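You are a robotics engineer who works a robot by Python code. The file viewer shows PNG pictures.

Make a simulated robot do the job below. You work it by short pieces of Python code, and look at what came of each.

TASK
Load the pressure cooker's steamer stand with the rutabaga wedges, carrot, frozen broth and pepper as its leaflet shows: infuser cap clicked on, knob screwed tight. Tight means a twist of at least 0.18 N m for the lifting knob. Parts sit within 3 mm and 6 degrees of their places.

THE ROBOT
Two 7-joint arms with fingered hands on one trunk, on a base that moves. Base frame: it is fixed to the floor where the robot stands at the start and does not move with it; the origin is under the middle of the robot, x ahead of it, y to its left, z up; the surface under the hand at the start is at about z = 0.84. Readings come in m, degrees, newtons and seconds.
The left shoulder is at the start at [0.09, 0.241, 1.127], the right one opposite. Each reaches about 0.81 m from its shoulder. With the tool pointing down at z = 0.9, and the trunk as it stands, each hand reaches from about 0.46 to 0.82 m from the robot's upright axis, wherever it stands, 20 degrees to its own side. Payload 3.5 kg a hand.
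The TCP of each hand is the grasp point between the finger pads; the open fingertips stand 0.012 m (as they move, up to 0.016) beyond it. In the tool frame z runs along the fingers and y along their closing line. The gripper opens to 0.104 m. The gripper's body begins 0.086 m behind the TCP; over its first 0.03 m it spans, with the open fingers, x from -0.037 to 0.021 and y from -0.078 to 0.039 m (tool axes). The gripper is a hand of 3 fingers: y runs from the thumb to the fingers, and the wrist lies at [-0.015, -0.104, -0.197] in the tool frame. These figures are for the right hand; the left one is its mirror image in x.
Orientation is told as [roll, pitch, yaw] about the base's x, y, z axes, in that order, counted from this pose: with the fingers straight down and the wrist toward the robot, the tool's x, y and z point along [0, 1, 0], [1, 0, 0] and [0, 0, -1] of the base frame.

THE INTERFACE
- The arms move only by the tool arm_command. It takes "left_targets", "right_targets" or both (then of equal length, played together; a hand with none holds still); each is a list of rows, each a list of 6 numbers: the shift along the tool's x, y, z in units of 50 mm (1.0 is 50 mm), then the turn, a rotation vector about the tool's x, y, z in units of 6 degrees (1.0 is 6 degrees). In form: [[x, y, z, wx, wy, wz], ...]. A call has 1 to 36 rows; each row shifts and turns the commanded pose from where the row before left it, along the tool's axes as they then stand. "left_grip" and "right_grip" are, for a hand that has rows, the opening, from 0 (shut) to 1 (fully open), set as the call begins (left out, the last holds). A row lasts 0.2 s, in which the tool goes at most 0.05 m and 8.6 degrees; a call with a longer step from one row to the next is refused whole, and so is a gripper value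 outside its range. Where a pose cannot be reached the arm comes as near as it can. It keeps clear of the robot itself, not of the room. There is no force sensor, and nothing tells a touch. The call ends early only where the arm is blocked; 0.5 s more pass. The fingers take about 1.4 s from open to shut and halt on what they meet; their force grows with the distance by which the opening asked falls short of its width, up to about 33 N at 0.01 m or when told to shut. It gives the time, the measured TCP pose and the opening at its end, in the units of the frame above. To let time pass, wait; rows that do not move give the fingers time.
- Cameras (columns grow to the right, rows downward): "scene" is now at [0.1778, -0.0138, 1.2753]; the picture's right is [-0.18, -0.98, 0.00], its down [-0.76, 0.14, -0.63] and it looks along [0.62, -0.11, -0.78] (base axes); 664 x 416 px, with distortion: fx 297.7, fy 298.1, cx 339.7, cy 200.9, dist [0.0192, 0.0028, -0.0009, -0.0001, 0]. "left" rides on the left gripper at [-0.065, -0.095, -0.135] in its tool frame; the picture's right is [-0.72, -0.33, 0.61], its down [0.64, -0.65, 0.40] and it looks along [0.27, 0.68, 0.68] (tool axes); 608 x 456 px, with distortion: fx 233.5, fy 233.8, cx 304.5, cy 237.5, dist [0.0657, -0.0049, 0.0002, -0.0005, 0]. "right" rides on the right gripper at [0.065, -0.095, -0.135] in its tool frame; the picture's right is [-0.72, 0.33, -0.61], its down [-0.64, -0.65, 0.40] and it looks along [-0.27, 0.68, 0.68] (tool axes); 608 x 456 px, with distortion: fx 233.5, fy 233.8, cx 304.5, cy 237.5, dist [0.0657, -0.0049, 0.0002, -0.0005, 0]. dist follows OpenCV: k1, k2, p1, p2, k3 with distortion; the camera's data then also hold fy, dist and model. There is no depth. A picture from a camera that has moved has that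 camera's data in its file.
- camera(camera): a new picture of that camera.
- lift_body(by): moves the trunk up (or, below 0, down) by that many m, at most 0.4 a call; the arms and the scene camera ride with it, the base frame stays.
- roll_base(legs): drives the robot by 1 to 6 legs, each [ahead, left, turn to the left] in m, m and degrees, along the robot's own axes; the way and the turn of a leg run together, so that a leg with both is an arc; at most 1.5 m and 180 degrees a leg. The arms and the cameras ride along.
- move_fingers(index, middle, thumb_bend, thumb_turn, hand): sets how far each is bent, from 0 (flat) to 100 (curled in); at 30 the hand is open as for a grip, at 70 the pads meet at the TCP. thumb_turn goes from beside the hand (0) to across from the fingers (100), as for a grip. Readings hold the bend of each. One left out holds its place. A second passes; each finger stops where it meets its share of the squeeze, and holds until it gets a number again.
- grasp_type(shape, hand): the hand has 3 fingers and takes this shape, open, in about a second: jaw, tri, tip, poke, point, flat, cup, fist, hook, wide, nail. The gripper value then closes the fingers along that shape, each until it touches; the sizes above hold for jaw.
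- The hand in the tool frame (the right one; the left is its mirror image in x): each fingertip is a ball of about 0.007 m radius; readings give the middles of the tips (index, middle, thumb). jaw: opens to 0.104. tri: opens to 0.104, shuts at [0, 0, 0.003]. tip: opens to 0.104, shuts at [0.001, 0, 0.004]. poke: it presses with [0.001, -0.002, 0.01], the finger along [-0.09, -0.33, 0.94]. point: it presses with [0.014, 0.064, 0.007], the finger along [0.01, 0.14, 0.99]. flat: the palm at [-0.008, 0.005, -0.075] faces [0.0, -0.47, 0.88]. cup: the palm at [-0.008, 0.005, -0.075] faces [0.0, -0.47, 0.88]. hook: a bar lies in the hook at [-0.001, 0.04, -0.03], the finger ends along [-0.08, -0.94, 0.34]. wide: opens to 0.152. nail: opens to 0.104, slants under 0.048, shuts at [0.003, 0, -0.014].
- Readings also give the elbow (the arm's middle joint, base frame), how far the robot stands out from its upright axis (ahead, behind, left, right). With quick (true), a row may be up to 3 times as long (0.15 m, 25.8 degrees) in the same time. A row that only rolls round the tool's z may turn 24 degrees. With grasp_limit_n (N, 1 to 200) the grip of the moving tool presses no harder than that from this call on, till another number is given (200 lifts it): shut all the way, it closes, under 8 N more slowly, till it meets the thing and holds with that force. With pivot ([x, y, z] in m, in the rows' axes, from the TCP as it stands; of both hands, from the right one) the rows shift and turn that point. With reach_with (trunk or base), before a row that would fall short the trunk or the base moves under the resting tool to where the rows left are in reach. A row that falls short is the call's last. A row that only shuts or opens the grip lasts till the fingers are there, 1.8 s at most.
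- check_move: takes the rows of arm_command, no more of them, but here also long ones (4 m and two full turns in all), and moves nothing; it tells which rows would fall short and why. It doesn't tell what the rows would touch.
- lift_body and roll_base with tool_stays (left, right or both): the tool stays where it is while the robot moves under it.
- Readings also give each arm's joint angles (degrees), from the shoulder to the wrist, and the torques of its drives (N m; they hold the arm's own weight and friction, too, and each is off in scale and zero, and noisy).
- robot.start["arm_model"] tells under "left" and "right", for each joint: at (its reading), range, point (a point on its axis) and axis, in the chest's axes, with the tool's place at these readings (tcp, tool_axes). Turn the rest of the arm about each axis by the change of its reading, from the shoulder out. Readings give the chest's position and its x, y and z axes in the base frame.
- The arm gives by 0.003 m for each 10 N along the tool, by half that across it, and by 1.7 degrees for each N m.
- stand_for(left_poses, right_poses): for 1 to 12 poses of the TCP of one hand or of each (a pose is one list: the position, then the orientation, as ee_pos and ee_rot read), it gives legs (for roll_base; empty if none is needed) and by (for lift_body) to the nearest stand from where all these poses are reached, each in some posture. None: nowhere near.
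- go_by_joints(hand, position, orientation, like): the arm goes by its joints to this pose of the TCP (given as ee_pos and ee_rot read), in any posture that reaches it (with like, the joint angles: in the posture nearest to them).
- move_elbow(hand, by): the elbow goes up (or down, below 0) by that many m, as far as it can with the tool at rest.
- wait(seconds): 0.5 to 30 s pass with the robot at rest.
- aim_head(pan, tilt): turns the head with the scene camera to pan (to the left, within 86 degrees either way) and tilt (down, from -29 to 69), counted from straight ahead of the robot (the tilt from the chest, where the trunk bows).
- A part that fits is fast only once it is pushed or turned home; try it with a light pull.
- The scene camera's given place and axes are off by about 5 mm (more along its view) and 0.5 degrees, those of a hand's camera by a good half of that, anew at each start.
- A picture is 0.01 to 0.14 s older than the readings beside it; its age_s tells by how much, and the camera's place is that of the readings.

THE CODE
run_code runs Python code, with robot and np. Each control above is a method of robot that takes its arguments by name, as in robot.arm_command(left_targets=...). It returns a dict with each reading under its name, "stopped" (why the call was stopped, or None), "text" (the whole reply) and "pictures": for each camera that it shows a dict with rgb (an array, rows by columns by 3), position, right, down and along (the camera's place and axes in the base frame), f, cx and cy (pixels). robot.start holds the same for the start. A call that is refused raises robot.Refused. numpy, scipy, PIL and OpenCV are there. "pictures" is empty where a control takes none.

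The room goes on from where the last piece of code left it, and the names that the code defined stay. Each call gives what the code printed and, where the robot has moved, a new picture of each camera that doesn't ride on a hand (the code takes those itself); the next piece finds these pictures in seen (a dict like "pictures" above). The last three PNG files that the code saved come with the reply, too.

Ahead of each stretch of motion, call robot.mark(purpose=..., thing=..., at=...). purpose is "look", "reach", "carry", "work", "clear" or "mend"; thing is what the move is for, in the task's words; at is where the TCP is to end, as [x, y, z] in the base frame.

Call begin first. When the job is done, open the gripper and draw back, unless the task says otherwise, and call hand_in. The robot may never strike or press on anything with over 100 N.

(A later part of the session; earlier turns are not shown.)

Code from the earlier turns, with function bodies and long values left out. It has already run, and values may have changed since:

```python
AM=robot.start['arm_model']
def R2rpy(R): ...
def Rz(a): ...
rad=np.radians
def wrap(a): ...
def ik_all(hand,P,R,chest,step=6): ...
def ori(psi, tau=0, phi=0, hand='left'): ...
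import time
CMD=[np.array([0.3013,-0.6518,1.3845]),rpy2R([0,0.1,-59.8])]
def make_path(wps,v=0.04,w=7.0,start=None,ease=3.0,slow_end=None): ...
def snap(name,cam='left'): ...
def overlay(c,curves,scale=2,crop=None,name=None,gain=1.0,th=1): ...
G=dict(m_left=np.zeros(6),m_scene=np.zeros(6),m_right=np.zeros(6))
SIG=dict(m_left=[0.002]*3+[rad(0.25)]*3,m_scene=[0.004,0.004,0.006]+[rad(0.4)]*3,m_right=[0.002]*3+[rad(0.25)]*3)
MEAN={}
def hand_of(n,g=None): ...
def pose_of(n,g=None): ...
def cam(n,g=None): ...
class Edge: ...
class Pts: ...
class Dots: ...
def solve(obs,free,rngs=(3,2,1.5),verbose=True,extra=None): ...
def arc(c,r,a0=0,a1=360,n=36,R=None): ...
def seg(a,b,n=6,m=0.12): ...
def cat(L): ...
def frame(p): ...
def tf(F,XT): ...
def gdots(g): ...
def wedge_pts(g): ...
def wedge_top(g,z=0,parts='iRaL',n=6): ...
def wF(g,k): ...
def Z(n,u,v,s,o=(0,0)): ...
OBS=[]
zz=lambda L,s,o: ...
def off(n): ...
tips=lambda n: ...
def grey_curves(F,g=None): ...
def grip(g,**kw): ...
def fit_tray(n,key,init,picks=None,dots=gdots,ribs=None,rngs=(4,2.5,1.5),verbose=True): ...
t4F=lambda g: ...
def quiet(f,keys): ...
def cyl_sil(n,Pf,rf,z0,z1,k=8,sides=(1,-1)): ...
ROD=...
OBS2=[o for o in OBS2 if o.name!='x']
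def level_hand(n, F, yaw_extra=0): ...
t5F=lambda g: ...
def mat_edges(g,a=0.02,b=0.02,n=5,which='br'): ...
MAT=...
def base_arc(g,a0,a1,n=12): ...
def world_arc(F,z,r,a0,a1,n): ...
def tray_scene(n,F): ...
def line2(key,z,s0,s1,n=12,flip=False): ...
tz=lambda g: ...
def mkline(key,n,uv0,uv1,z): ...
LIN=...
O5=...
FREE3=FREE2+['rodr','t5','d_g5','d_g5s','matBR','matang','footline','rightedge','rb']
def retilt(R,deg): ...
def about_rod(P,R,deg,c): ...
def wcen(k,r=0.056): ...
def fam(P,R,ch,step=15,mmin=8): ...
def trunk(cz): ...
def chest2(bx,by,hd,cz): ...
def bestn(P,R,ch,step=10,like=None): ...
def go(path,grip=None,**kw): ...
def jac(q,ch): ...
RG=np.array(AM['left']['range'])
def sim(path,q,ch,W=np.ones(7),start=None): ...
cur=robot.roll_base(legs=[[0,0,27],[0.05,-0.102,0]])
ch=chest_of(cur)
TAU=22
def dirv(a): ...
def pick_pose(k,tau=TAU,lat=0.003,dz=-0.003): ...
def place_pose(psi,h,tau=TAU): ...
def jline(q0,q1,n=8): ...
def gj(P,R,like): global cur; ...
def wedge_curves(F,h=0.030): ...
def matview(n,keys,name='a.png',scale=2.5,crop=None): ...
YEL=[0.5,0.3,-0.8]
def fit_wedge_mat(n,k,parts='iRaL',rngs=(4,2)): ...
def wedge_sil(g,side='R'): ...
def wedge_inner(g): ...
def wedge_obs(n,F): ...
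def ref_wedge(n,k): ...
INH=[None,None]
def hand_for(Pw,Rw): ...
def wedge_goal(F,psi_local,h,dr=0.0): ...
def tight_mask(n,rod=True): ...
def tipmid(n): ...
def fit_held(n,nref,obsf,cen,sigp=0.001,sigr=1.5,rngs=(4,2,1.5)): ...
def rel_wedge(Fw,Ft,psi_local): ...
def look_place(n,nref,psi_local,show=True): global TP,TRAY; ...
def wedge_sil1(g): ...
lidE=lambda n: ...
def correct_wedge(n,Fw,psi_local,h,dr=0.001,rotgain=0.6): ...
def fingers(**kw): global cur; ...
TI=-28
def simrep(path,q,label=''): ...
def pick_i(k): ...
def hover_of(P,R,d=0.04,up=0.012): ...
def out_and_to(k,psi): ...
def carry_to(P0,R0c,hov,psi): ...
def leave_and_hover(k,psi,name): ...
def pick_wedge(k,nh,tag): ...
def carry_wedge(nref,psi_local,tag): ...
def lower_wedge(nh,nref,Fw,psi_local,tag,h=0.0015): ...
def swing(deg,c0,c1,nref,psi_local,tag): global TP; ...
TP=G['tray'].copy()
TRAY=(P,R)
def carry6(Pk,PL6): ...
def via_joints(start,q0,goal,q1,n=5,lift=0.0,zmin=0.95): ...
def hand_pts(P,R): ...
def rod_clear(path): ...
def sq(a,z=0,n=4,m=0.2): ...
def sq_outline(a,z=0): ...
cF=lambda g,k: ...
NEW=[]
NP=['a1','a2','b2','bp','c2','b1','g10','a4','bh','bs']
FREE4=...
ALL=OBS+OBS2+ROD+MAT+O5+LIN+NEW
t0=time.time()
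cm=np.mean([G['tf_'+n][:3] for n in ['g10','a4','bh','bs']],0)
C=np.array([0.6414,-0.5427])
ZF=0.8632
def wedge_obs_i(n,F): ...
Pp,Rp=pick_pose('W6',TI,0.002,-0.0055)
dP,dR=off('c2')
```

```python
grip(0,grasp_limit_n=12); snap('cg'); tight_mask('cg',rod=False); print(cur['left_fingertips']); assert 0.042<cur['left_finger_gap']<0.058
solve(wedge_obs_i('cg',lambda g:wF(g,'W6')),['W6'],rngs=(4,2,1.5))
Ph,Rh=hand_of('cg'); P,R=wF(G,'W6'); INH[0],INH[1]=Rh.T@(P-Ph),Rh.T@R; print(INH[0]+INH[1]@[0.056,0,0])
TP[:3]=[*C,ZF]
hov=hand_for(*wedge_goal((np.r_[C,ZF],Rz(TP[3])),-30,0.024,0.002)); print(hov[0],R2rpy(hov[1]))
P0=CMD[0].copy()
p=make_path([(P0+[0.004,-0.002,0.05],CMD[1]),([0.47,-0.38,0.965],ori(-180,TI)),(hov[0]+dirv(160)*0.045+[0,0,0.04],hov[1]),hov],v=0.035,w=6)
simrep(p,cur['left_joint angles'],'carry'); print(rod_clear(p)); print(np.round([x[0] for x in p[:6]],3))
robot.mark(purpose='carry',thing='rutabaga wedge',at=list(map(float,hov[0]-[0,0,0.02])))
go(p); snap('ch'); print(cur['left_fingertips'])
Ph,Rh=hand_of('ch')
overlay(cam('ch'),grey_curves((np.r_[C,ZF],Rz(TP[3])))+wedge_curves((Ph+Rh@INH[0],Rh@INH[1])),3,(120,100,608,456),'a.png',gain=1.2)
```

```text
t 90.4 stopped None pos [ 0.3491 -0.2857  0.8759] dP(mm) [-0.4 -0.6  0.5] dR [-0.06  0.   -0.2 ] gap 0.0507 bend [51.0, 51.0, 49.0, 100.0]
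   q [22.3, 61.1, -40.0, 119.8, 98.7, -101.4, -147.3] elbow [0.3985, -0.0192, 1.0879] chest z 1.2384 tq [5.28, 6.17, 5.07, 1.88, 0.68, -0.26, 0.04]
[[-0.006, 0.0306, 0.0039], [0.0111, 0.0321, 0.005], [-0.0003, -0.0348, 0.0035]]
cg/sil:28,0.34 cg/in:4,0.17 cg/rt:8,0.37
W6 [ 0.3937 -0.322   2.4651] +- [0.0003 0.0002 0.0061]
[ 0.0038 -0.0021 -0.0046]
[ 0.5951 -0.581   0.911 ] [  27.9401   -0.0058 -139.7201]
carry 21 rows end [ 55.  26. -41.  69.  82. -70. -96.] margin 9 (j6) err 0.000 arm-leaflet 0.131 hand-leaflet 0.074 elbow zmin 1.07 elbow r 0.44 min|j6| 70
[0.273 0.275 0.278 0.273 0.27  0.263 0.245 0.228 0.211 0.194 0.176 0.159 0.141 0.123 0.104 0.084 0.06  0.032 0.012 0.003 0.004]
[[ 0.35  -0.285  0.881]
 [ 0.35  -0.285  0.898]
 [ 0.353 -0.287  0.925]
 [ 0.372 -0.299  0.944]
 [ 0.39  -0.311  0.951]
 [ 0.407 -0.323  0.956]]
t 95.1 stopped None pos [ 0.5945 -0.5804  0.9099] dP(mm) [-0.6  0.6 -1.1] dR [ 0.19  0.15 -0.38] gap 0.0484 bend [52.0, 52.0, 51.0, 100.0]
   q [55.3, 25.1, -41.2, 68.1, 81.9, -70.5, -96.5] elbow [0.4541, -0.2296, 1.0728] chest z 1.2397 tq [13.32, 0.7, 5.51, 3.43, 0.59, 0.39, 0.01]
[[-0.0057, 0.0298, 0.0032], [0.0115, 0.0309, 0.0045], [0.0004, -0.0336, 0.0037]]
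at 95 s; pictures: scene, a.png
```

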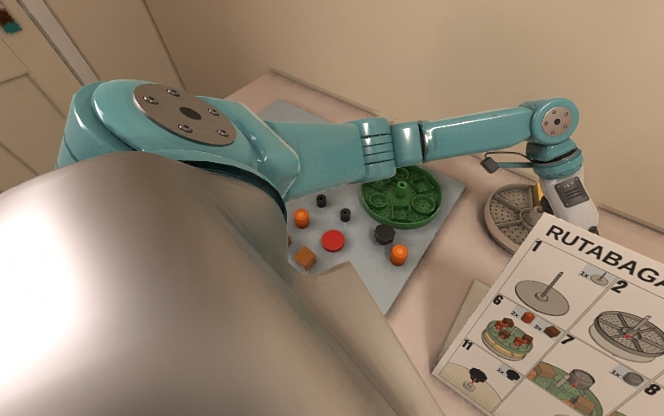

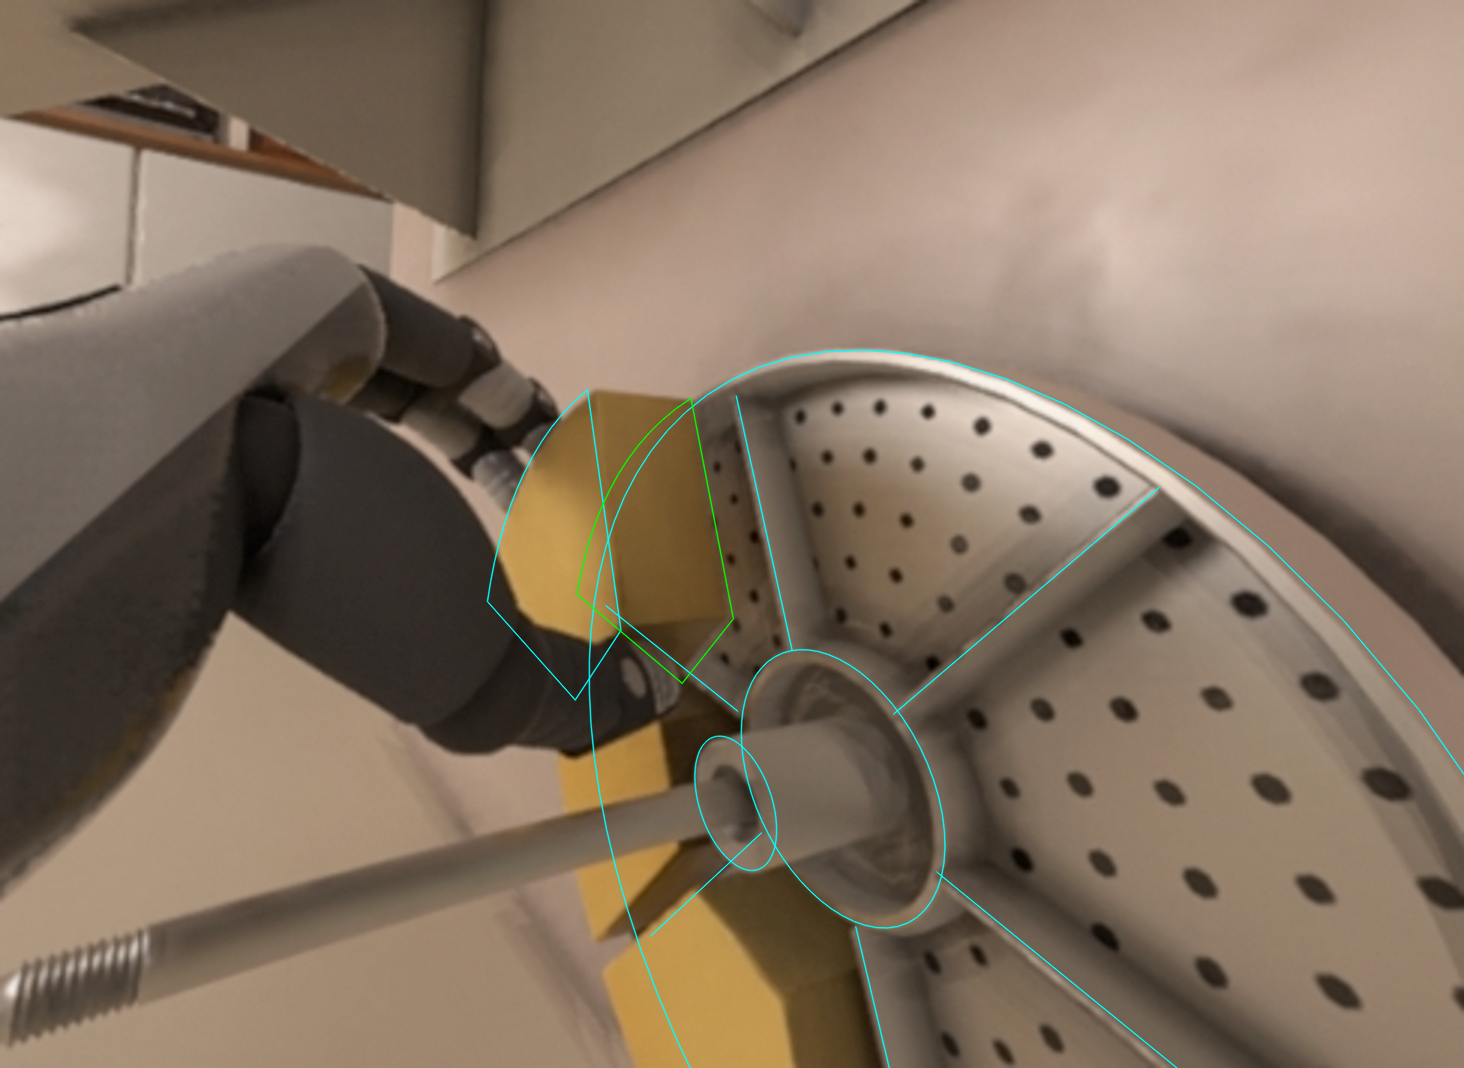

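```python
def look_place(n,nref,psi_local,show=True,obsf=wedge_obs,tsig=1.5):
    global TRAY,TP
    tight_mask(n); SIG['tray']=[0.003,0.003,0.003,1,rad(tsig),rad(tsig)]; MEAN['tray']=np.r_[C,ZF,TP[3],0,0]
    P,R=fit_tray(n,'tray',TP,rngs=(4,2.5,1.5),verbose=True); TRAY=(P,R); TP=G['tray'].copy()
    Fw=fit_held(n,nref,obsf,np.array([0.056,0,-0.006])); rel_wedge(Fw,TRAY,psi_local)
    if show: overlay(cam(n),grey_curves(TRAY)+wedge_curves(Fw),5,(230,200,480,420),'a.png',gain=1.2)
    return Fw
Fw=look_place('ch','cg',-30,obsf=wedge_obs_i)
```

```text
ch/dots:122,0.50
tray [ 0.6417 -0.5434  0.862  -1.9     0.0053 -0.0055] +- [0.     0.0001 0.0001 0.0009 0.002  0.0021]
centre [ 0.6417 -0.5434  0.862 ] normal [-0.0055 -0.0053  1.    ] tilt 0.44 yaw -108.9 | in hand [-0.021  -0.0602  0.0437] [ 0.4646  0.0088 -0.8855]
held: slip mm [-0.6 -2.  -1.1] deg [-1.1 -2.1 -0.4] [(25, 0.16), (6, 0.55), (8, 0.78)]
wedge vs compartment: radial,side,height mm [ 3.3  0.1 24.1] deg [ 1.9  0.4 -1.1]
at 95 s; pictures: a.png
```

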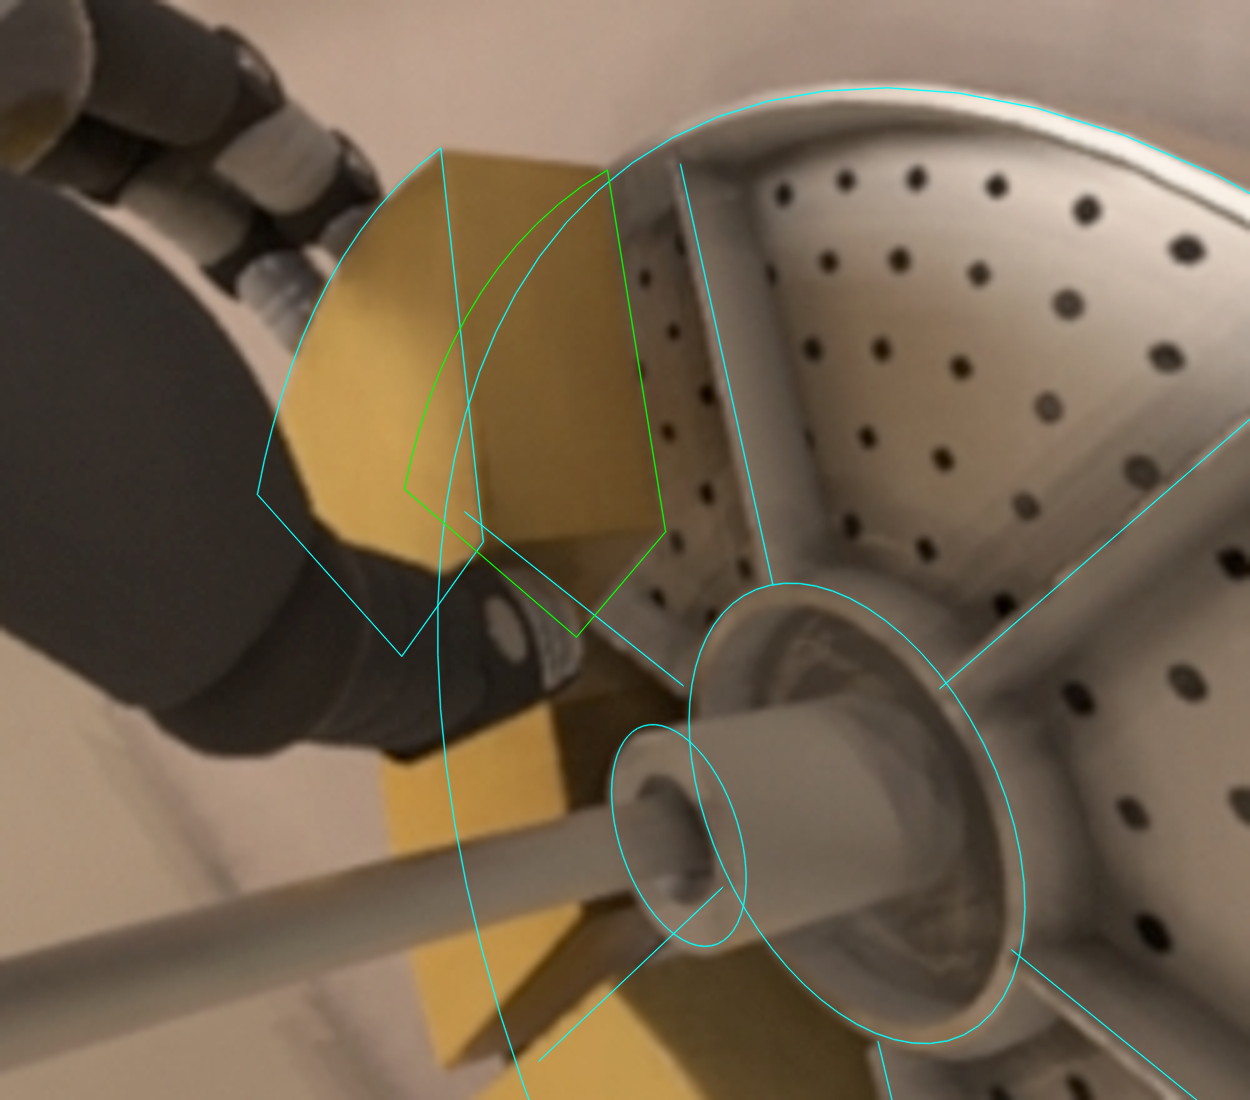

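```python
def lower_wedge(nh,nref,Fw,psi_local,tag,h=0.0015,obsf=wedge_obs,rotgain=0.5):
    tg=correct_wedge(nh,Fw,psi_local,h,0.0012,rotgain); print('correction mm',np.round((tg[0]-CMD[0])*1000,1))
    assert np.linalg.norm((tg[0]-CMD[0])[:2])<0.008
    mid=np.r_[tg[0][:2],CMD[0][2]-0.004]
    robot.mark(purpose='carry',thing='rutabaga wedge',at=list(map(float,tg[0])))
    go(make_path([(mid,tg[1]),tg],v=0.007,ease=2)); snap(tag+'d'); print(cur['left_fingertips'])
    return look_place(tag+'d',nref,psi_local,obsf=obsf)
Fw=lower_wedge('ch','cg',Fw,-30,'c',h=0.004,obsf=wedge_obs_i)
```

```text
correction mm [  2.2   1.2 -20. ]
t 96.4 stopped None pos [ 0.5987 -0.5802  0.8911] dP(mm) [ 1.4 -0.3  0.1] dR [-0.08 -0.25 -0.13] gap 0.0484 bend [52.0, 52.0, 51.0, 100.0]
   q [54.3, 24.3, -41.3, 65.6, 81.4, -69.0, -98.2] elbow [0.4525, -0.2318, 1.066] chest z 1.2397 tq [12.9, 0.73, 4.73, 3.47, 0.6, 0.38, 0.04]
[[-0.0057, 0.0298, 0.0032], [0.0115, 0.0309, 0.0045], [0.0004, -0.0336, 0.0037]]
cd/dots:104,0.44
tray [ 0.6419 -0.5439  0.8612 -1.8976  0.0154  0.    ] +- [0.     0.0001 0.0001 0.0009 0.0021 0.0019]
centre [ 0.6419 -0.5439  0.8612] normal [ 0.     -0.0154  0.9999] tilt 0.88 yaw -108.7 | in hand [-0.012  -0.0573  0.0275] [ 0.468   0.0108 -0.8836]
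held: slip mm [-0.9 -1.3 -0.9] deg [-0.9 -2.6 -0.9] [(15, 0.27), (5, 0.58), (8, 0.58)]
wedge vs compartment: radial,side,height mm [ 0.3 -0.2  5.9] deg [ 2.4  0.8 -0.9]
at 96 s; pictures: scene, a.png
```

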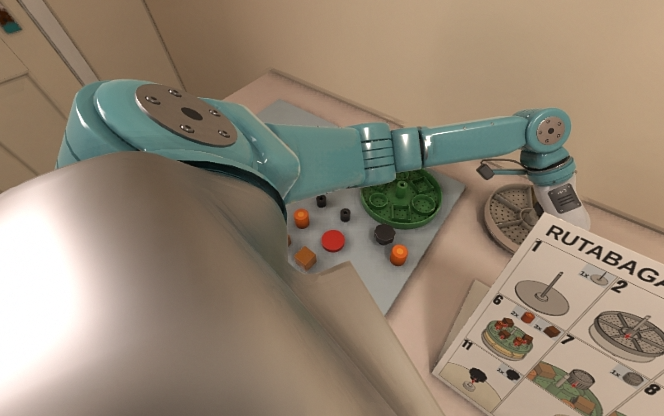

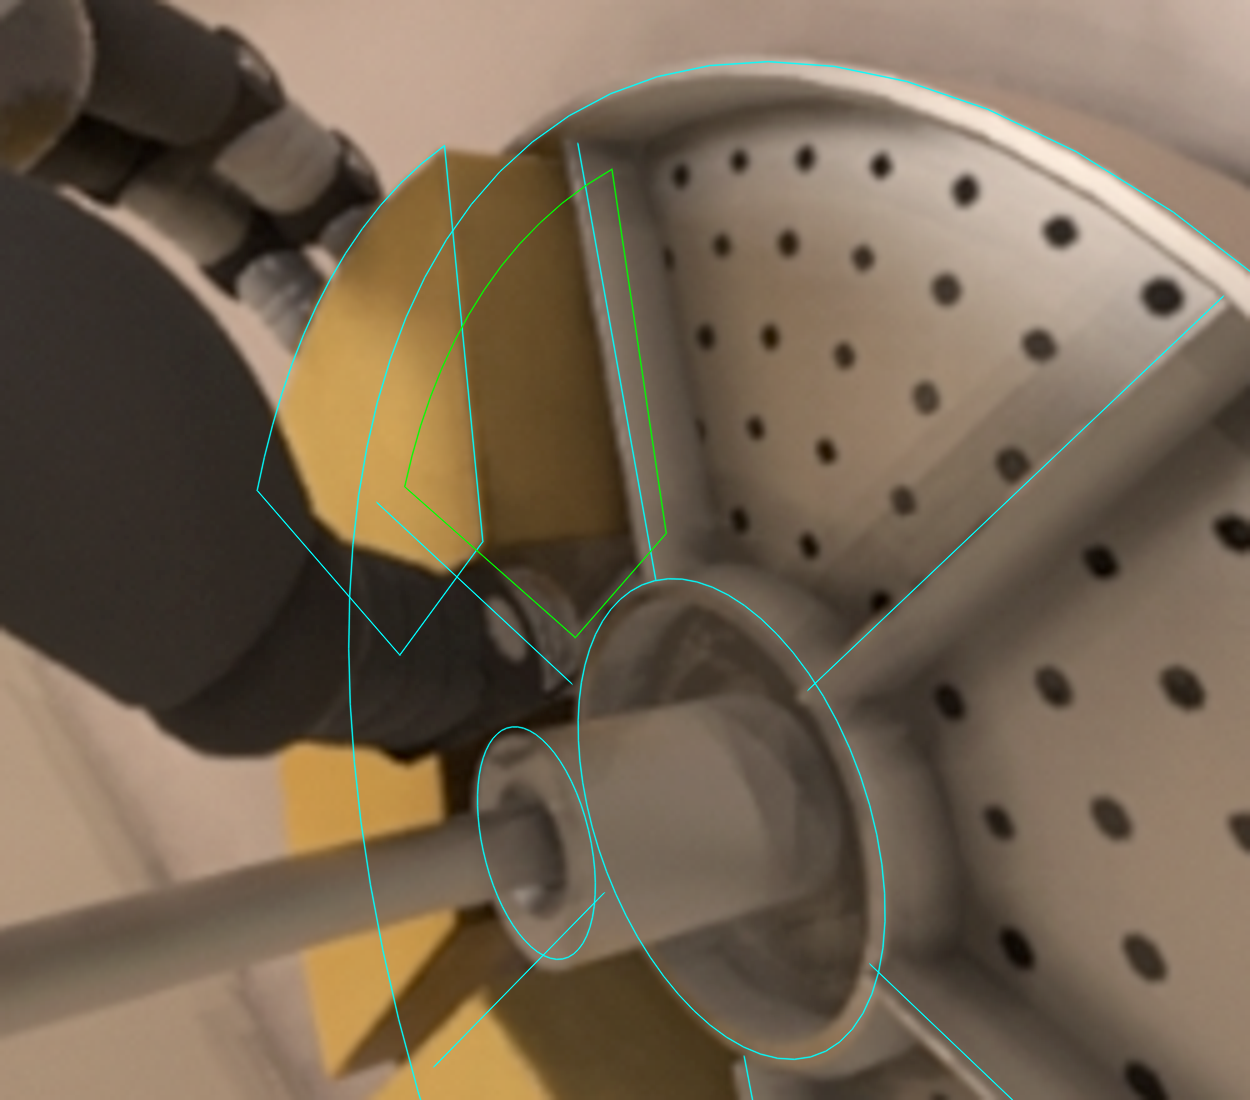

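```python
robot.mark(purpose='clear',thing='rutabaga wedge',at=list(map(float,CMD[0])))
fingers(index=43,middle=43); snap('cr'); tight_mask('cr')
P,R=fit_tray('cr','tray',TP,verbose=False); TP=G['tray'].copy(); TRAY=(P,R)
overlay(cam('cr'),grey_curves(TRAY)+wedge_curves(wedge_goal(TRAY,-30,0)),4,(200,180,520,456),'a.png',gain=1.2)
def pick_pose(k,tau=TAU,lat=0.002,dz=-0.002):
    a=np.degrees(G[k][2]); P=np.r_[G[k][:2],G['wsh'][2]+dz]+dirv(a)*(0.0557+0.0009)+dirv(a+90)*lat*np.sign(tau); return P,ori(a,tau)
H=hover_of(*pick_pose('W4'))
P0,R0c=CMD[0].copy(),CMD[1].copy()
first=make_path([(P0+[0,0,0.028],R0c)],v=0.012,ease=2)[:-1]
A=(P0+dirv(125)*0.13+[0,0,0.075],ori(-130,-24))
qA=sim(first+make_path([A],start=first[-1]),cur['left_joint angles'],ch)[-1]
w=via_joints(A,qA,H,[-45,15,75,100,85,-80,-20],5,0.0,0.965)
for P,R in w: print(np.round(P,3),np.round(R2rpy(R)))
pA=first+make_path([(P0+[0,0,0.028],R0c),(P0+dirv(150)*0.045+[0,0,0.055],R0c),A]+w,start=first[-1],v=0.044,w=8,ease=2.5)
q=simrep(pA,cur['left_joint angles'],'to W4'); print(rod_clear(pA)); print(np.round([hand_pts(*x)[:,2].min() for x in pA],3))
q=simrep(make_path([pick_pose('W4')],start=H)+carry_to(*pick_pose('W4'),place_pose(40,0.021),40),q,'then')
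```

```text
t 97.4 stopped None pos [ 0.5988 -0.5801  0.891 ] dP(mm) [ 1.5 -0.2  0. ] dR [-0.09 -0.39 -0.03] gap 0.0624 bend [43.0, 43.0, 49.0, 100.0]
   q [54.3, 24.3, -41.4, 65.6, 81.4, -69.0, -98.2] elbow [0.4525, -0.2318, 1.066] chest z 1.2397 tq [12.68, 0.86, 4.64, 3.08, 0.71, 0.26, 0.09]
[[-0.0063, 0.043, 0.0036], [0.0101, 0.0424, 0.0038], [0.0004, -0.0336, 0.0037]]
centre [ 0.6415 -0.5437  0.8616] normal [-0.0057 -0.028   0.9996] tilt 1.64 yaw -108.3 | in hand [-0.0121 -0.057   0.0269] [ 0.4733  0.0224 -0.8806]
[ 0.529 -0.448  0.965] [  12.  -14. -111.]
[ 0.538 -0.379  0.965] [ -6. -20. -85.]
[ 0.528 -0.264  0.965] [-23. -14. -56.]
[ 0.479 -0.112  0.965] [-31.  -1. -29.]
[0.397 0.103 0.928] [-22.   0.  -2.]
to W4 30 rows end [-63.  19.  76.  97. 107. -65. -31.] margin 2 (j1) err 0.000 arm-leaflet 0.132 hand-leaflet 0.111 elbow zmin 1.07 elbow r 0.43 min|j6| 43
[0.004 0.004 0.004 0.004 0.002 0.02  0.058 0.1   0.135 0.139 0.141 0.138 0.133 0.132 0.137 0.149 0.169 0.196 0.228 0.264 0.305 0.351 0.398 0.445 0.493 0.54
 0.586 0.63  0.657 0.666]
[0.884 0.891 0.9   0.907 0.916 0.929 0.943 0.952 0.956 0.951 0.945 0.941 0.939 0.937 0.935 0.935 0.936 0.938 0.94  0.943 0.947 0.95  0.954 0.955 0.951 0.945
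 0.937 0.927 0.921 0.919]
then 26 rows end [-62. 146.  40. 101.  59. -68. 159.] margin 0 (j1) err 0.091 arm-leaflet 0.120 hand-leaflet 0.196 elbow zmin 1.11 elbow r 0.42 min|j6| 44
at 97 s; pictures: scene, a.png
```

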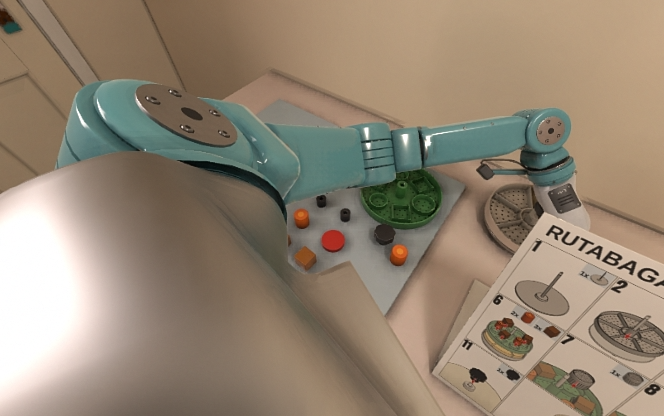

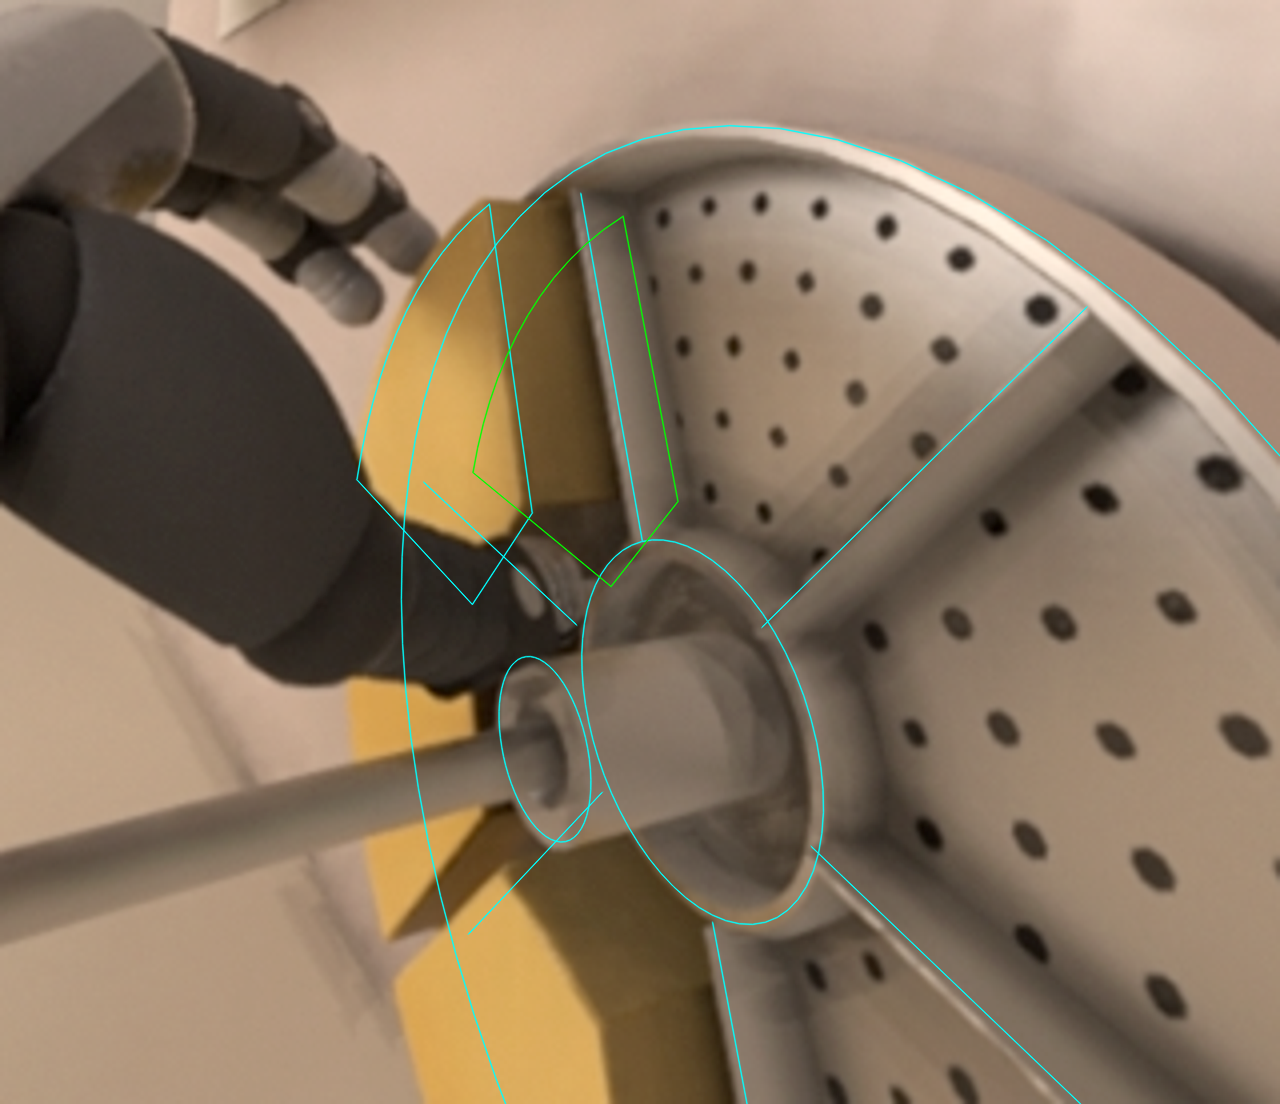

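```python
A=(P0+dirv(115)*0.13+[0,0,0.085],ori(-128,-22))
pA=first+make_path([(P0+[0,0,0.028],R0c),(P0+dirv(150)*0.04+[0,0,0.055],R0c),A],start=first[-1],v=0.035,w=6,ease=2)
qA=simrep(pA,cur['left_joint angles'],'out'); print(rod_clear(pA))
o,D=ik_all('left',*H,ch,8)
for m,q,E,W in o:
    if m>10 and q[1]<80 and q[5]<0:
        print(int(m),np.round(q),np.round(E,2)); simrep(make_path([pick_pose('W4')],start=H)+carry_to(*pick_pose('W4'),place_pose(40,0.021),40),q,'     ')
        if abs(E[2]-1.05)<0.016: QL=q
print(QL); jline(qA,QL,9)
```

```text
out 11 rows end [ 43.  49. -33. 108.  83. -73. -64.] margin 36 (j4) err 0.000 arm-leaflet 0.144 hand-leaflet 0.123 elbow zmin 1.07 elbow r 0.44 min|j6| 69
[0.004 0.004 0.004 0.004 0.003 0.017 0.044 0.073 0.105 0.119 0.124]
16 [ 154.   70.   81.   97.  -91.  -83. -130.] [0.4  0.02 1.3 ]
      26 rows end [ 110.  -23.  147.   85. -101.   -1.   21.] margin 0 (j3) err 0.080 arm-leaflet 0.097 hand-leaflet 0.196 elbow zmin 1.28 elbow r 0.31 min|j6| 0
25 [ 137.   70.   91.   97.  -86.  -89. -130.] [0.41 0.01 1.28]
      26 rows end [ 110.  -23.  147.   85. -101.   -1.   20.] margin 0 (j3) err 0.080 arm-leaflet 0.097 hand-leaflet 0.196 elbow zmin 1.27 elbow r 0.31 min|j6| 0
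19 [ 120.   70.  102.   97.  -81.  -95. -130.] [0.43 0.   1.26]
      26 rows end [ 110.  -23.  147.   85. -101.   -1.   21.] margin 0 (j3) err 0.080 arm-leaflet 0.097 hand-leaflet 0.196 elbow zmin 1.25 elbow r 0.31 min|j6| 0
13 [ 104.   68.  111.   97.  -76. -102. -128.] [ 0.44 -0.01  1.24]
      26 rows end [ 110.  -23.  147.   85. -102.   -1.   21.] margin 0 (j2) err 0.080 arm-leaflet 0.097 hand-leaflet 0.196 elbow zmin 1.23 elbow r 0.31 min|j6| 0
13 [ -27.   18.   99.   97.   76. -102.  -30.] [ 0.14 -0.02  1.01]
      26 rows end [ 39.  -6.  -5.  80. -35. -86.  81.] margin 12 (j6) err 0.000 arm-leaflet 0.071 hand-leaflet 0.196 elbow zmin 0.96 elbow r 0.31 min|j6| 86
19 [-33.  17.  95.  97.  81. -96. -29.] [ 0.12 -0.01  1.02]
      26 rows end [ 40.  -1. -11.  80. -29. -89.  86.] margin 14 (j4) err 0.000 arm-leaflet 0.080 hand-leaflet 0.196 elbow zmin 0.97 elbow r 0.33 min|j6| 89
25 [-39.  17.  91.  97.  86. -90. -28.] [0.1  0.   1.04]
      26 rows end [ 41.   4. -18.  80. -23. -92.  91.] margin 14 (j4) err 0.000 arm-leaflet 0.089 hand-leaflet 0.196 elbow zmin 0.99 elbow r 0.35 min|j6| 83
21 [-45.  17.  88.  97.  91. -83. -28.] [0.09 0.01 1.06]
      26 rows end [ 43.   9. -25.  80. -17. -94.  96.] margin 14 (j4) err 0.000 arm-leaflet 0.097 hand-leaflet 0.196 elbow zmin 1.00 elbow r 0.37 min|j6| 76
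15 [-51.  17.  84.  97.  96. -77. -28.] [0.08 0.03 1.08]
      26 rows end [ 45.  13. -32.  80. -10. -95. 101.] margin 14 (j4) err 0.000 arm-leaflet 0.101 hand-leaflet 0.196 elbow zmin 1.02 elbow r 0.39 min|j6| 68
[-44.9545  16.9945  87.622   97.3611  91.0323 -83.4121 -28.0785]
    [ 0.542 -0.462  0.976] [  22.    0. -128.] wrist [ 0.56 -0.34  1.16] elbow [ 0.45 -0.1   1.08]
    [ 0.547 -0.449  0.974] [  17.  -10. -118.] wrist [ 0.57 -0.31  1.15] elbow [ 0.42 -0.09  1.05]
    [ 0.556 -0.418  0.964] [   8.  -18. -104.] wrist [ 0.58 -0.26  1.12] elbow [ 0.39 -0.08  1.02]
    [ 0.565 -0.367  0.945] [ -2. -22. -87.] wrist [ 0.58 -0.2   1.09] elbow [ 0.34 -0.07  1.  ]
    [ 0.565 -0.296  0.921] [-13. -22. -69.] wrist [ 0.56 -0.12  1.06] elbow [ 0.3  -0.05  0.99]
    [ 0.551 -0.207  0.897] [-22. -18. -51.] wrist [ 0.52 -0.03  1.03] elbow [ 0.25 -0.03  0.99]
    [ 0.518 -0.105  0.884] [-26. -12. -34.] wrist [0.46 0.06 1.03] elbow [ 0.19 -0.01  1.  ]
    [0.466 0.002 0.891] [-26.  -5. -18.] wrist [0.38 0.13 1.05] elbow [0.14 0.   1.02]
    [0.398 0.104 0.929] [-22.  -0.  -2.] wrist [0.3  0.19 1.11] elbow [0.09 0.01 1.06]
at 97 s; pictures: none, as the robot has not moved
```

```python
_m=AM['left']; _ax=np.array(_m['axis']); _ax/=np.linalg.norm(_ax,axis=1,keepdims=True); _pt=np.array(_m['point']); _K=[np.array([[0,-a[2],a[1]],[a[2],0,-a[0]],[-a[1],a[0],0]]) for a in _ax]; _K2=[k@k for k in _K]; _at=np.array(_m['at']); _I=np.eye(3); _tcp=np.array(_m['tcp']); _TA=np.array(_m['tool_axes']).T
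def fkq(q,ch):
    R=ch[1];t=ch[0]; pts=np.empty((7,3));axs=np.empty((7,3)); d=np.radians(q-_at)
    for i in range(7):
        pts[i]=R@_pt[i]+t; axs[i]=R@_ax[i]; R=R@(_I+np.sin(d[i])*_K[i]+(1-np.cos(d[i]))*_K2[i]); t=pts[i]-R@_pt[i]
    return R@_tcp+t,R@_TA,pts,axs
def sim(path,q,ch,W=None):
    q=np.array(q,float); out=[]
    for P,R in path:
        for it in range(4):
            p,r_,pts,axs=fkq(q,ch); J=np.vstack([np.cross(axs,P-pts).T,axs.T]); M=R@r_.T
            e=np.r_[P-p,0.5*np.array([M[2,1]-M[1,2],M[0,2]-M[2,0],M[1,0]-M[0,1]])]; w=np.ones(7)
            for k in range(3):
                Jw=J*w; dq=np.degrees(w*(Jw.T@np.linalg.solve(Jw@Jw.T+1e-5*np.eye(6),e)))*(0.5 if it<1 else 1)
                bad=((q+dq>RG[:,1])|(q+dq<RG[:,0]))&(w>0)
                if not bad.any(): break
                w[bad]=0
            q=np.clip(q+dq,RG[:,0],RG[:,1])
        out.append(q.copy())
    return np.array(out)
def search(prefix_wps,start,pre,goal,q0,sampler,zel,N=150,seed=0,**kw):
    rs=np.random.RandomState(seed); res=[]
    for i in range(N):
        w=sampler(rs); p=pre+make_path(prefix_wps+w+[goal],start=start,**kw); Q=sim(p,q0,ch)
        mm=np.minimum(Q-RG[:,0],RG[:,1]-Q).min(); f=fkq(Q[-1],ch)
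        if np.linalg.norm(f[0]-goal[0])>0.002: continue
        res.append((len(p)+max(0,14-mm)*1.0+max(0,f[2][3][2]-zel)*300,len(p),mm,f[2][3][2],w,p,Q[-1]))
    res.sort(key=lambda x:x[0])
    for r_ in res[:4]: print(round(r_[0],1),r_[1],int(r_[2]),round(r_[3],3),[(np.round(a,2).tolist(),np.round(R2rpy(b)).tolist()) for a,b in r_[4]],np.round(r_[6]))
    return res[0][5]
def smp(rs):
    return [(np.array([rs.uniform(0.55,0.68),rs.uniform(-0.42,-0.33),rs.uniform(0.96,0.99)]),ori(rs.uniform(-115,-60),rs.uniform(-25,15),rs.uniform(0,15))),
            (np.array([rs.uniform(0.5,0.70),rs.uniform(-0.25,-0.05),rs.uniform(0.955,0.98)]),ori(rs.uniform(-60,-5),rs.uniform(5,35),rs.uniform(0,20)))]
pA=search([(P0+[0,0,0.028],R0c),(P0+dirv(145)*0.05+[0,0,0.055],R0c),(P0+dirv(112)*0.125+[0,0,0.075],ori(-128,-22))],first[-1],first,H,cur['left_joint angles'],smp,1.07,N=250,v=0.044,w=8,ease=2.5)
q=simrep(pA,cur['left_joint angles'],'to W4'); print(rod_clear(pA)); print(np.round([hand_pts(*x)[:,2].min() for x in pA],3))
q=simrep(make_path([pick_pose('W4')],start=H)+carry_to(*pick_pose('W4'),place_pose(40,0.021),40),q,'then')
```

```text
29.0 29 19 1.038 [([0.68, -0.41, 0.99], [6.0, -6.0, -95.0]), ([0.52, -0.2, 0.97], [-9.0, -0.0, -59.0])] [-39.  17.  91.  97.  86. -90. -28.]
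30.6 28 15 1.079 [([0.63, -0.35, 0.98], [10.0, -6.0, -93.0]), ([0.62, -0.07, 0.98], [-10.0, -2.0, -57.0])] [-50.  17.  84.  97.  96. -78. -28.]
30.6 28 15 1.079 [([0.59, -0.33, 0.96], [23.0, -5.0, -99.0]), ([0.56, -0.06, 0.98], [-6.0, -17.0, -37.0])] [-50.  17.  84.  97.  96. -78. -28.]
31.7 31 17 1.072 [([0.61, -0.35, 0.97], [24.0, -2.0, -66.0]), ([0.57, -0.13, 0.98], [-13.0, -1.0, -40.0])] [-49.  17.  85.  97.  94. -80. -28.]
to W4 29 rows end [-39.  17.  91.  97.  86. -90. -28.] margin 19 (j4) err 0.082 arm-leaflet 0.151 hand-leaflet 0.135 elbow zmin 1.03 elbow r 0.38 min|j6| 55
[0.004 0.004 0.004 0.004 0.002 0.02  0.055 0.096 0.118 0.107 0.075 0.056 0.067 0.088 0.116 0.149 0.184 0.222 0.263 0.305 0.349 0.393 0.439 0.485 0.533 0.581
 0.627 0.657 0.666]
[0.884 0.891 0.9   0.907 0.915 0.927 0.941 0.95  0.957 0.962 0.966 0.969 0.971 0.971 0.97  0.969 0.967 0.966 0.964 0.963 0.959 0.954 0.948 0.943 0.937 0.93
 0.924 0.921 0.919]
then 26 rows end [ 41.   4. -18.  80. -23. -92.  91.] margin 14 (j4) err 0.000 arm-leaflet 0.089 hand-leaflet 0.196 elbow zmin 0.99 elbow r 0.35 min|j6| 83
at 97 s; pictures: none, as the robot has not moved
```

```python
def search(prefix_wps,start,pre,goal,q0,sampler,zel,N=150,seed=0,post=[],**kw):
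    rs=np.random.RandomState(seed); res=[]
    for i in range(N):
        w=sampler(rs); p=pre+make_path(prefix_wps+w+post+[goal],start=start,**kw); Q=sim(p,q0,ch)
        mm=np.minimum(Q-RG[:,0],RG[:,1]-Q).min(); F_=[fkq(x,ch) for x in Q]; f=F_[-1]; stp=np.abs(np.diff(np.vstack([q0,Q]),axis=0)).max()
        if max(np.linalg.norm(a[0]-b[0]) for a,b in zip(F_,p))>0.002 or stp>15: continue
        res.append((len(p)+max(0,14-mm)*1.0+max(0,f[2][3][2]-zel)*300,len(p),mm,f[2][3][2],w,p,Q[-1],stp))
    res.sort(key=lambda x:x[0])
    for r_ in res[:4]: print(round(r_[0],1),r_[1],int(r_[2]),round(r_[3],3),int(r_[7]),[(np.round(a,2).tolist(),np.round(R2rpy(b)).tolist()) for a,b in r_[4]],np.round(r_[6]))
    return res[0][5]
def smp(rs):
    return [(np.array([rs.uniform(0.55,0.70),rs.uniform(-0.42,-0.30),rs.uniform(0.955,0.98)]),ori(rs.uniform(-120,-40),rs.uniform(-25,20),rs.uniform(0,20))),
            (np.array([rs.uniform(0.52,0.72),rs.uniform(-0.22,0.02),rs.uniform(0.955,0.97)]),ori(rs.uniform(-70,5),rs.uniform(0,35),rs.uniform(0,25)))]
pA=search([(P0+[0,0,0.028],R0c),(P0+dirv(145)*0.05+[0,0,0.055],R0c),(P0+dirv(112)*0.125+[0,0,0.07],ori(-128,-22))],first[-1],first,H,cur['left_joint angles'],smp,1.07,N=700,v=0.044,w=8,ease=2.5)
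q=simrep(pA,cur['left_joint angles'],'to W4'); print(rod_clear(pA)); print(np.round([hand_pts(*x)[:,2].min() for x in pA],3))
q=simrep(make_path([pick_pose('W4')],start=H)+carry_to(*pick_pose('W4'),place_pose(40,0.021),40),q,'then')
```

```text
34.0 34 17 1.066 12 [([0.64, -0.39, 0.98], [19.0, -7.0, -60.0]), ([0.62, -0.18, 0.97], [-0.0, -3.0, -7.0])] [-47.  17.  86.  97.  93. -81. -28.]
34.3 34 17 1.071 13 [([0.68, -0.41, 0.96], [20.0, -11.0, -68.0]), ([0.6, -0.05, 0.97], [-30.0, -1.0, -12.0])] [-48.  17.  86.  97.  94. -80. -28.]
34.9 34 17 1.073 12 [([0.65, -0.39, 0.97], [20.0, -5.0, -63.0]), ([0.65, -0.13, 0.97], [-30.0, -2.0, -28.0])] [-49.  17.  85.  97.  94. -79. -28.]
35.7 35 17 1.072 14 [([0.56, -0.39, 0.97], [12.0, -16.0, -96.0]), ([0.68, -0.04, 0.96], [-1.0, -4.0, 2.0])] [-49.  17.  85.  97.  94. -80. -28.]
to W4 34 rows end [-47.  17.  86.  97.  93. -81. -28.] margin 17 (j4) err 0.000 arm-leaflet 0.151 hand-leaflet 0.137 elbow zmin 1.05 elbow r 0.40 min|j6| 61
[0.004 0.004 0.004 0.004 0.002 0.021 0.057 0.098 0.119 0.118 0.104 0.088 0.075 0.067 0.068 0.079 0.091 0.109 0.135 0.166 0.203 0.243 0.289 0.323 0.365 0.415
 0.461 0.497 0.532 0.568 0.603 0.637 0.659 0.666]
[0.884 0.891 0.9   0.907 0.916 0.928 0.941 0.947 0.952 0.955 0.958 0.96  0.961 0.962 0.963 0.963 0.963 0.962 0.96  0.959 0.958 0.956 0.955 0.953 0.95  0.947
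 0.943 0.939 0.936 0.931 0.927 0.923 0.92  0.919]
then 26 rows end [ 44.  11. -28.  80. -14. -94.  98.] margin 14 (j4) err 0.000 arm-leaflet 0.098 hand-leaflet 0.196 elbow zmin 1.01 elbow r 0.38 min|j6| 73
at 97 s; pictures: none, as the robot has not moved
```

```python
robot.mark(purpose='reach',thing='rutabaga wedge',at=list(map(float,pick_pose('W4')[0])))
go(pA); snap('d2'); snap('d2s','scene'); tight_mask('d2',rod=False)
def check_hover(n,k):
    old=wcen(k); o=wedge_obs(n,lambda g:wF(g,k))+[Edge(n,lambda g:tf(wF(g,k),wedge_sil1(g)),name='s1',chan=YEL,pol=1,minstr=2.5,sig=0.35)]
    solve(o,[k],rngs=(5,2,1.5),verbose=False); r_=np.r_[o[0].res(G,pose_of(n)),o[2].res(G,pose_of(n))]*0.35; rms=np.sqrt(np.mean(r_**2))
    print(k,'shift mm',np.round((wcen(k)-old)*1000,1),len(r_),round(rms,2))
    if len(r_)<30 or rms>0.7 or np.linalg.norm(wcen(k)-old)>0.004:
        matview(n,[k]); raise RuntimeError('look first')
check_hover('d2','W4')
def pick_wedge(k,nh,tag):
    Pp,Rp=pick_pose(k); dP,dR=off(nh)
    robot.mark(purpose='reach',thing='rutabaga wedge',at=list(map(float,Pp)))
    go(make_path([(Pp+0.4*dP,dR@Rp)],v=0.02),grip=0.70); n=tag+'p'; snap(n); tight_mask(n,rod=False)
    o=wedge_obs(n,lambda g:wF(g,k)); solve(o,[k],rngs=(5,2,1.5),verbose=False); r_=o[0].res(G,pose_of(n))*o[0].sig
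    e=pick_pose(k)[0]-hand_of(n)[0]; print('grasp offset mm',np.round(e*1000,1),'n',len(r_),'rms',np.sqrt(np.mean(r_**2)).round(2))
    if np.linalg.norm(e[:2])>0.003 or abs(e[2])>0.002 or len(r_)<20 or np.sqrt(np.mean(r_**2))>0.7:
        overlay(cam(n),wedge_curves(wF(G,k))+tips(n),2.5,None,'a.png'); raise RuntimeError('look first')
    grip(0,grasp_limit_n=12); n=tag+'g'; snap(n); tight_mask(n,rod=False); print(cur['left_fingertips'])
    if not 0.042<cur['left_finger_gap']<0.058:
        overlay(cam(n),wedge_curves(wF(G,k))+tips(n),2.5,None,'a.png'); raise RuntimeError('gap')
    ref_wedge(n,k); return n
def scene_tray(n,filled):
    F=(np.r_[C,ZF],Rz(TP[3])); overlay(cam(n),grey_curves(F)+[(wedge_curves(wedge_goal(F,a,0))[0],1) for a in filled],7,(465,160,615,270),'b.png',gain=1.2)
scene_tray('d2s',[-30,30,90])
nref=pick_wedge('W4','d2','d')
```

```text
t 104.6 stopped None pos [0.3959 0.1053 0.9302] dP(mm) [-1.6  1.9  1.7] dR [-0.   -0.1  -0.04] gap 0.0617 bend [43.0, 43.0, 49.0, 100.0]
   q [-47.5, 16.9, 86.2, 97.4, 93.2, -80.9, -28.4] elbow [0.0791, 0.0222, 1.0683] chest z 1.2386 tq [-6.58, 4.88, 6.11, 2.16, 0.78, 0.31, -0.02]
W4 shift mm [1.1 0.2] 52 0.51
t 106.0 stopped None pos [0.3991 0.0891 0.8792] dP(mm) [0.5 1.  0.5] dR [-0.02 -0.18 -0.27] gap 0.0713 bend [42.0, 42.0, 43.0, 99.0]
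   q [-43.3, 14.1, 80.3, 96.1, 89.0, -76.8, -32.2] elbow [0.0825, -0.0007, 1.0474] chest z 1.2386 tq [-6.21, 4.72, 5.92, 2.83, 0.64, 0.24, 0.06]
grasp offset mm [-1.3 -0.2  0.5] n 28 rms 0.18
t 107.3 stopped None pos [0.3989 0.0891 0.8796] dP(mm) [0.3 1.  0.9] dR [ 0.08 -0.18 -0.27] gap 0.0514 bend [51.0, 50.0, 50.0, 100.0]
   q [-43.3, 14.1, 80.4, 96.2, 89.0, -76.8, -32.2] elbow [0.0829, 0.0039, 1.0483] chest z 1.2386 tq [-6.44, 5.6, 6.11, 2.8, 0.74, 0.23, 0.04]
[[-0.0061, 0.0325, 0.0041], [0.0112, 0.0321, 0.0036], [0.0007, -0.0337, 0.0027]]
dg/sil:28,0.18 dg/in:8,0.11
W4 [ 0.3424  0.0879 -0.031 ] +- [0.0001 0.0002 0.0032]
in hand: centre [-0.0029 -0.0004 -0.0012]
at 107 s; pictures: scene, b.png
```

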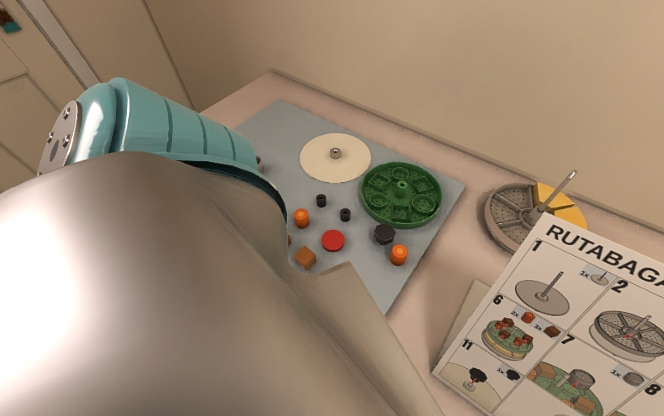

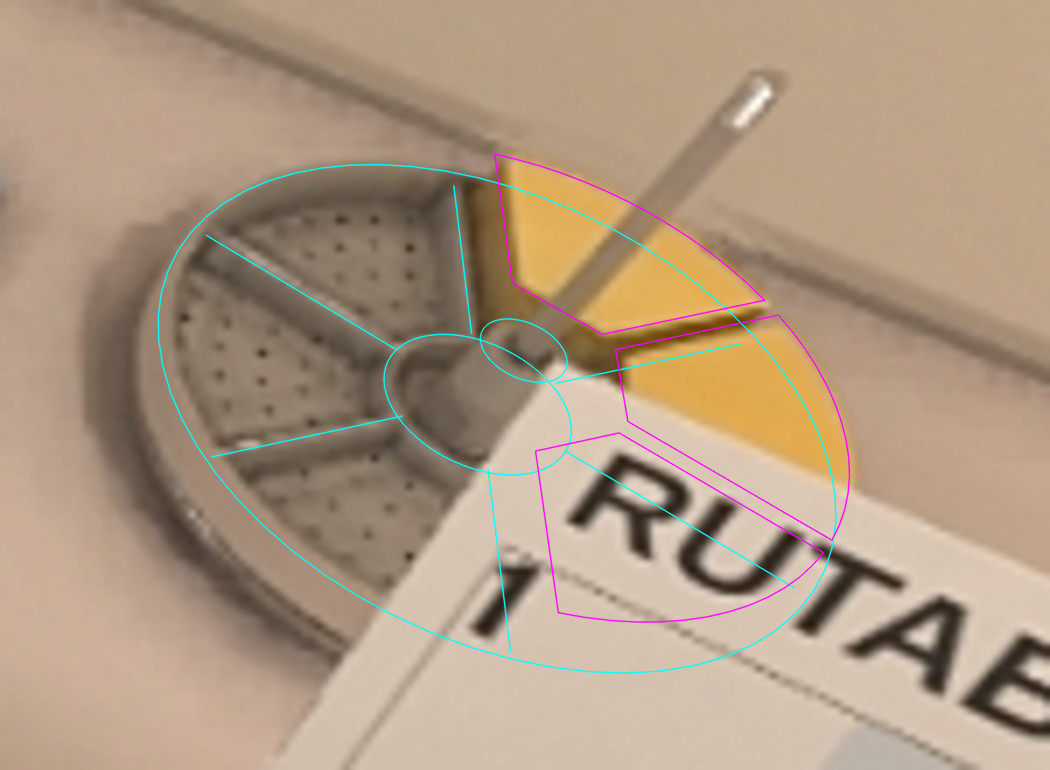

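```python
def carry_to(P0,R0c,hov,psi):
    a0=R2rpy(R0c)[2]
    return make_path([(P0+[0.002,-0.002,0.05],R0c),([0.57,-0.09,0.965],ori(a0*0.75+psi*0.25,TAU)),([0.69,-0.32,0.965],ori(a0*0.3+psi*0.7,TAU)),(hov[0]+dirv(psi+35)*0.04+[0,0,0.035],hov[1]),hov],v=0.04,w=6,start=(P0,R0c))
def carry_wedge(nref,psi_local,tag):
    Ft=(np.r_[C,ZF],Rz(TP[3])); psi=wrap(np.degrees(TP[3])+psi_local)
    hov=hand_for(*wedge_goal(Ft,psi_local,0.023,0.0015))
    p=carry_to(CMD[0].copy(),CMD[1].copy(),hov,psi); simrep(p,cur['left_joint angles'],'carry')
    robot.mark(purpose='carry',thing='rutabaga wedge',at=list(map(float,hov[0]-[0,0,0.02])))
    go(p); snap(tag+'h'); print(cur['left_fingertips']); TP[:3]=[*C,ZF]
    return look_place(tag+'h',nref,psi_local)
Fw=carry_wedge(nref,150,'d')
```

```text
carry 23 rows end [ 45.  12. -30.  80. -12. -96. 101.] margin 13 (j6) err 0.000 arm-leaflet 0.098 hand-leaflet 0.195 elbow zmin 1.02 elbow r 0.38 min|j6| 71
t 112.4 stopped None pos [ 0.6829 -0.5024  0.9129] dP(mm) [-0.2  0.1 -0.8] dR [-0.11  0.12 -0.06] gap 0.0482 bend [51.0, 52.0, 52.0, 100.0]
   q [44.9, 10.8, -28.5, 79.6, -13.6, -95.3, 100.1] elbow [0.4017, -0.2762, 1.0192] chest z 1.2386 tq [12.34, 0.23, 2.94, 4.43, -0.63, 0.27, -0.01]
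[[-0.0057, 0.0314, 0.0042], [0.0113, 0.0305, 0.0038], [0.0008, -0.0327, 0.0025]]
dh/dots:72,0.34
tray [ 0.6415 -0.5428  0.8641 -1.8942  0.0231  0.0062] +- [0.0001 0.0001 0.0004 0.0014 0.0073 0.0064]
centre [ 0.6415 -0.5428  0.8641] normal [ 0.0062 -0.0231  0.9997] tilt 1.37 yaw -108.5 | in hand [ 0.0165 -0.0579  0.0468] [-0.394  -0.0131 -0.919 ]
held: slip mm [ 1.9 -0.4 -2.2] deg [1.6 3.2 2. ] [(24, 0.54), (8, 0.54)]
wedge vs compartment: radial,side,height mm [ 2.2  0.2 19.2] deg [2.  2.1 2.2]
at 112 s; pictures: scene, a.png
```

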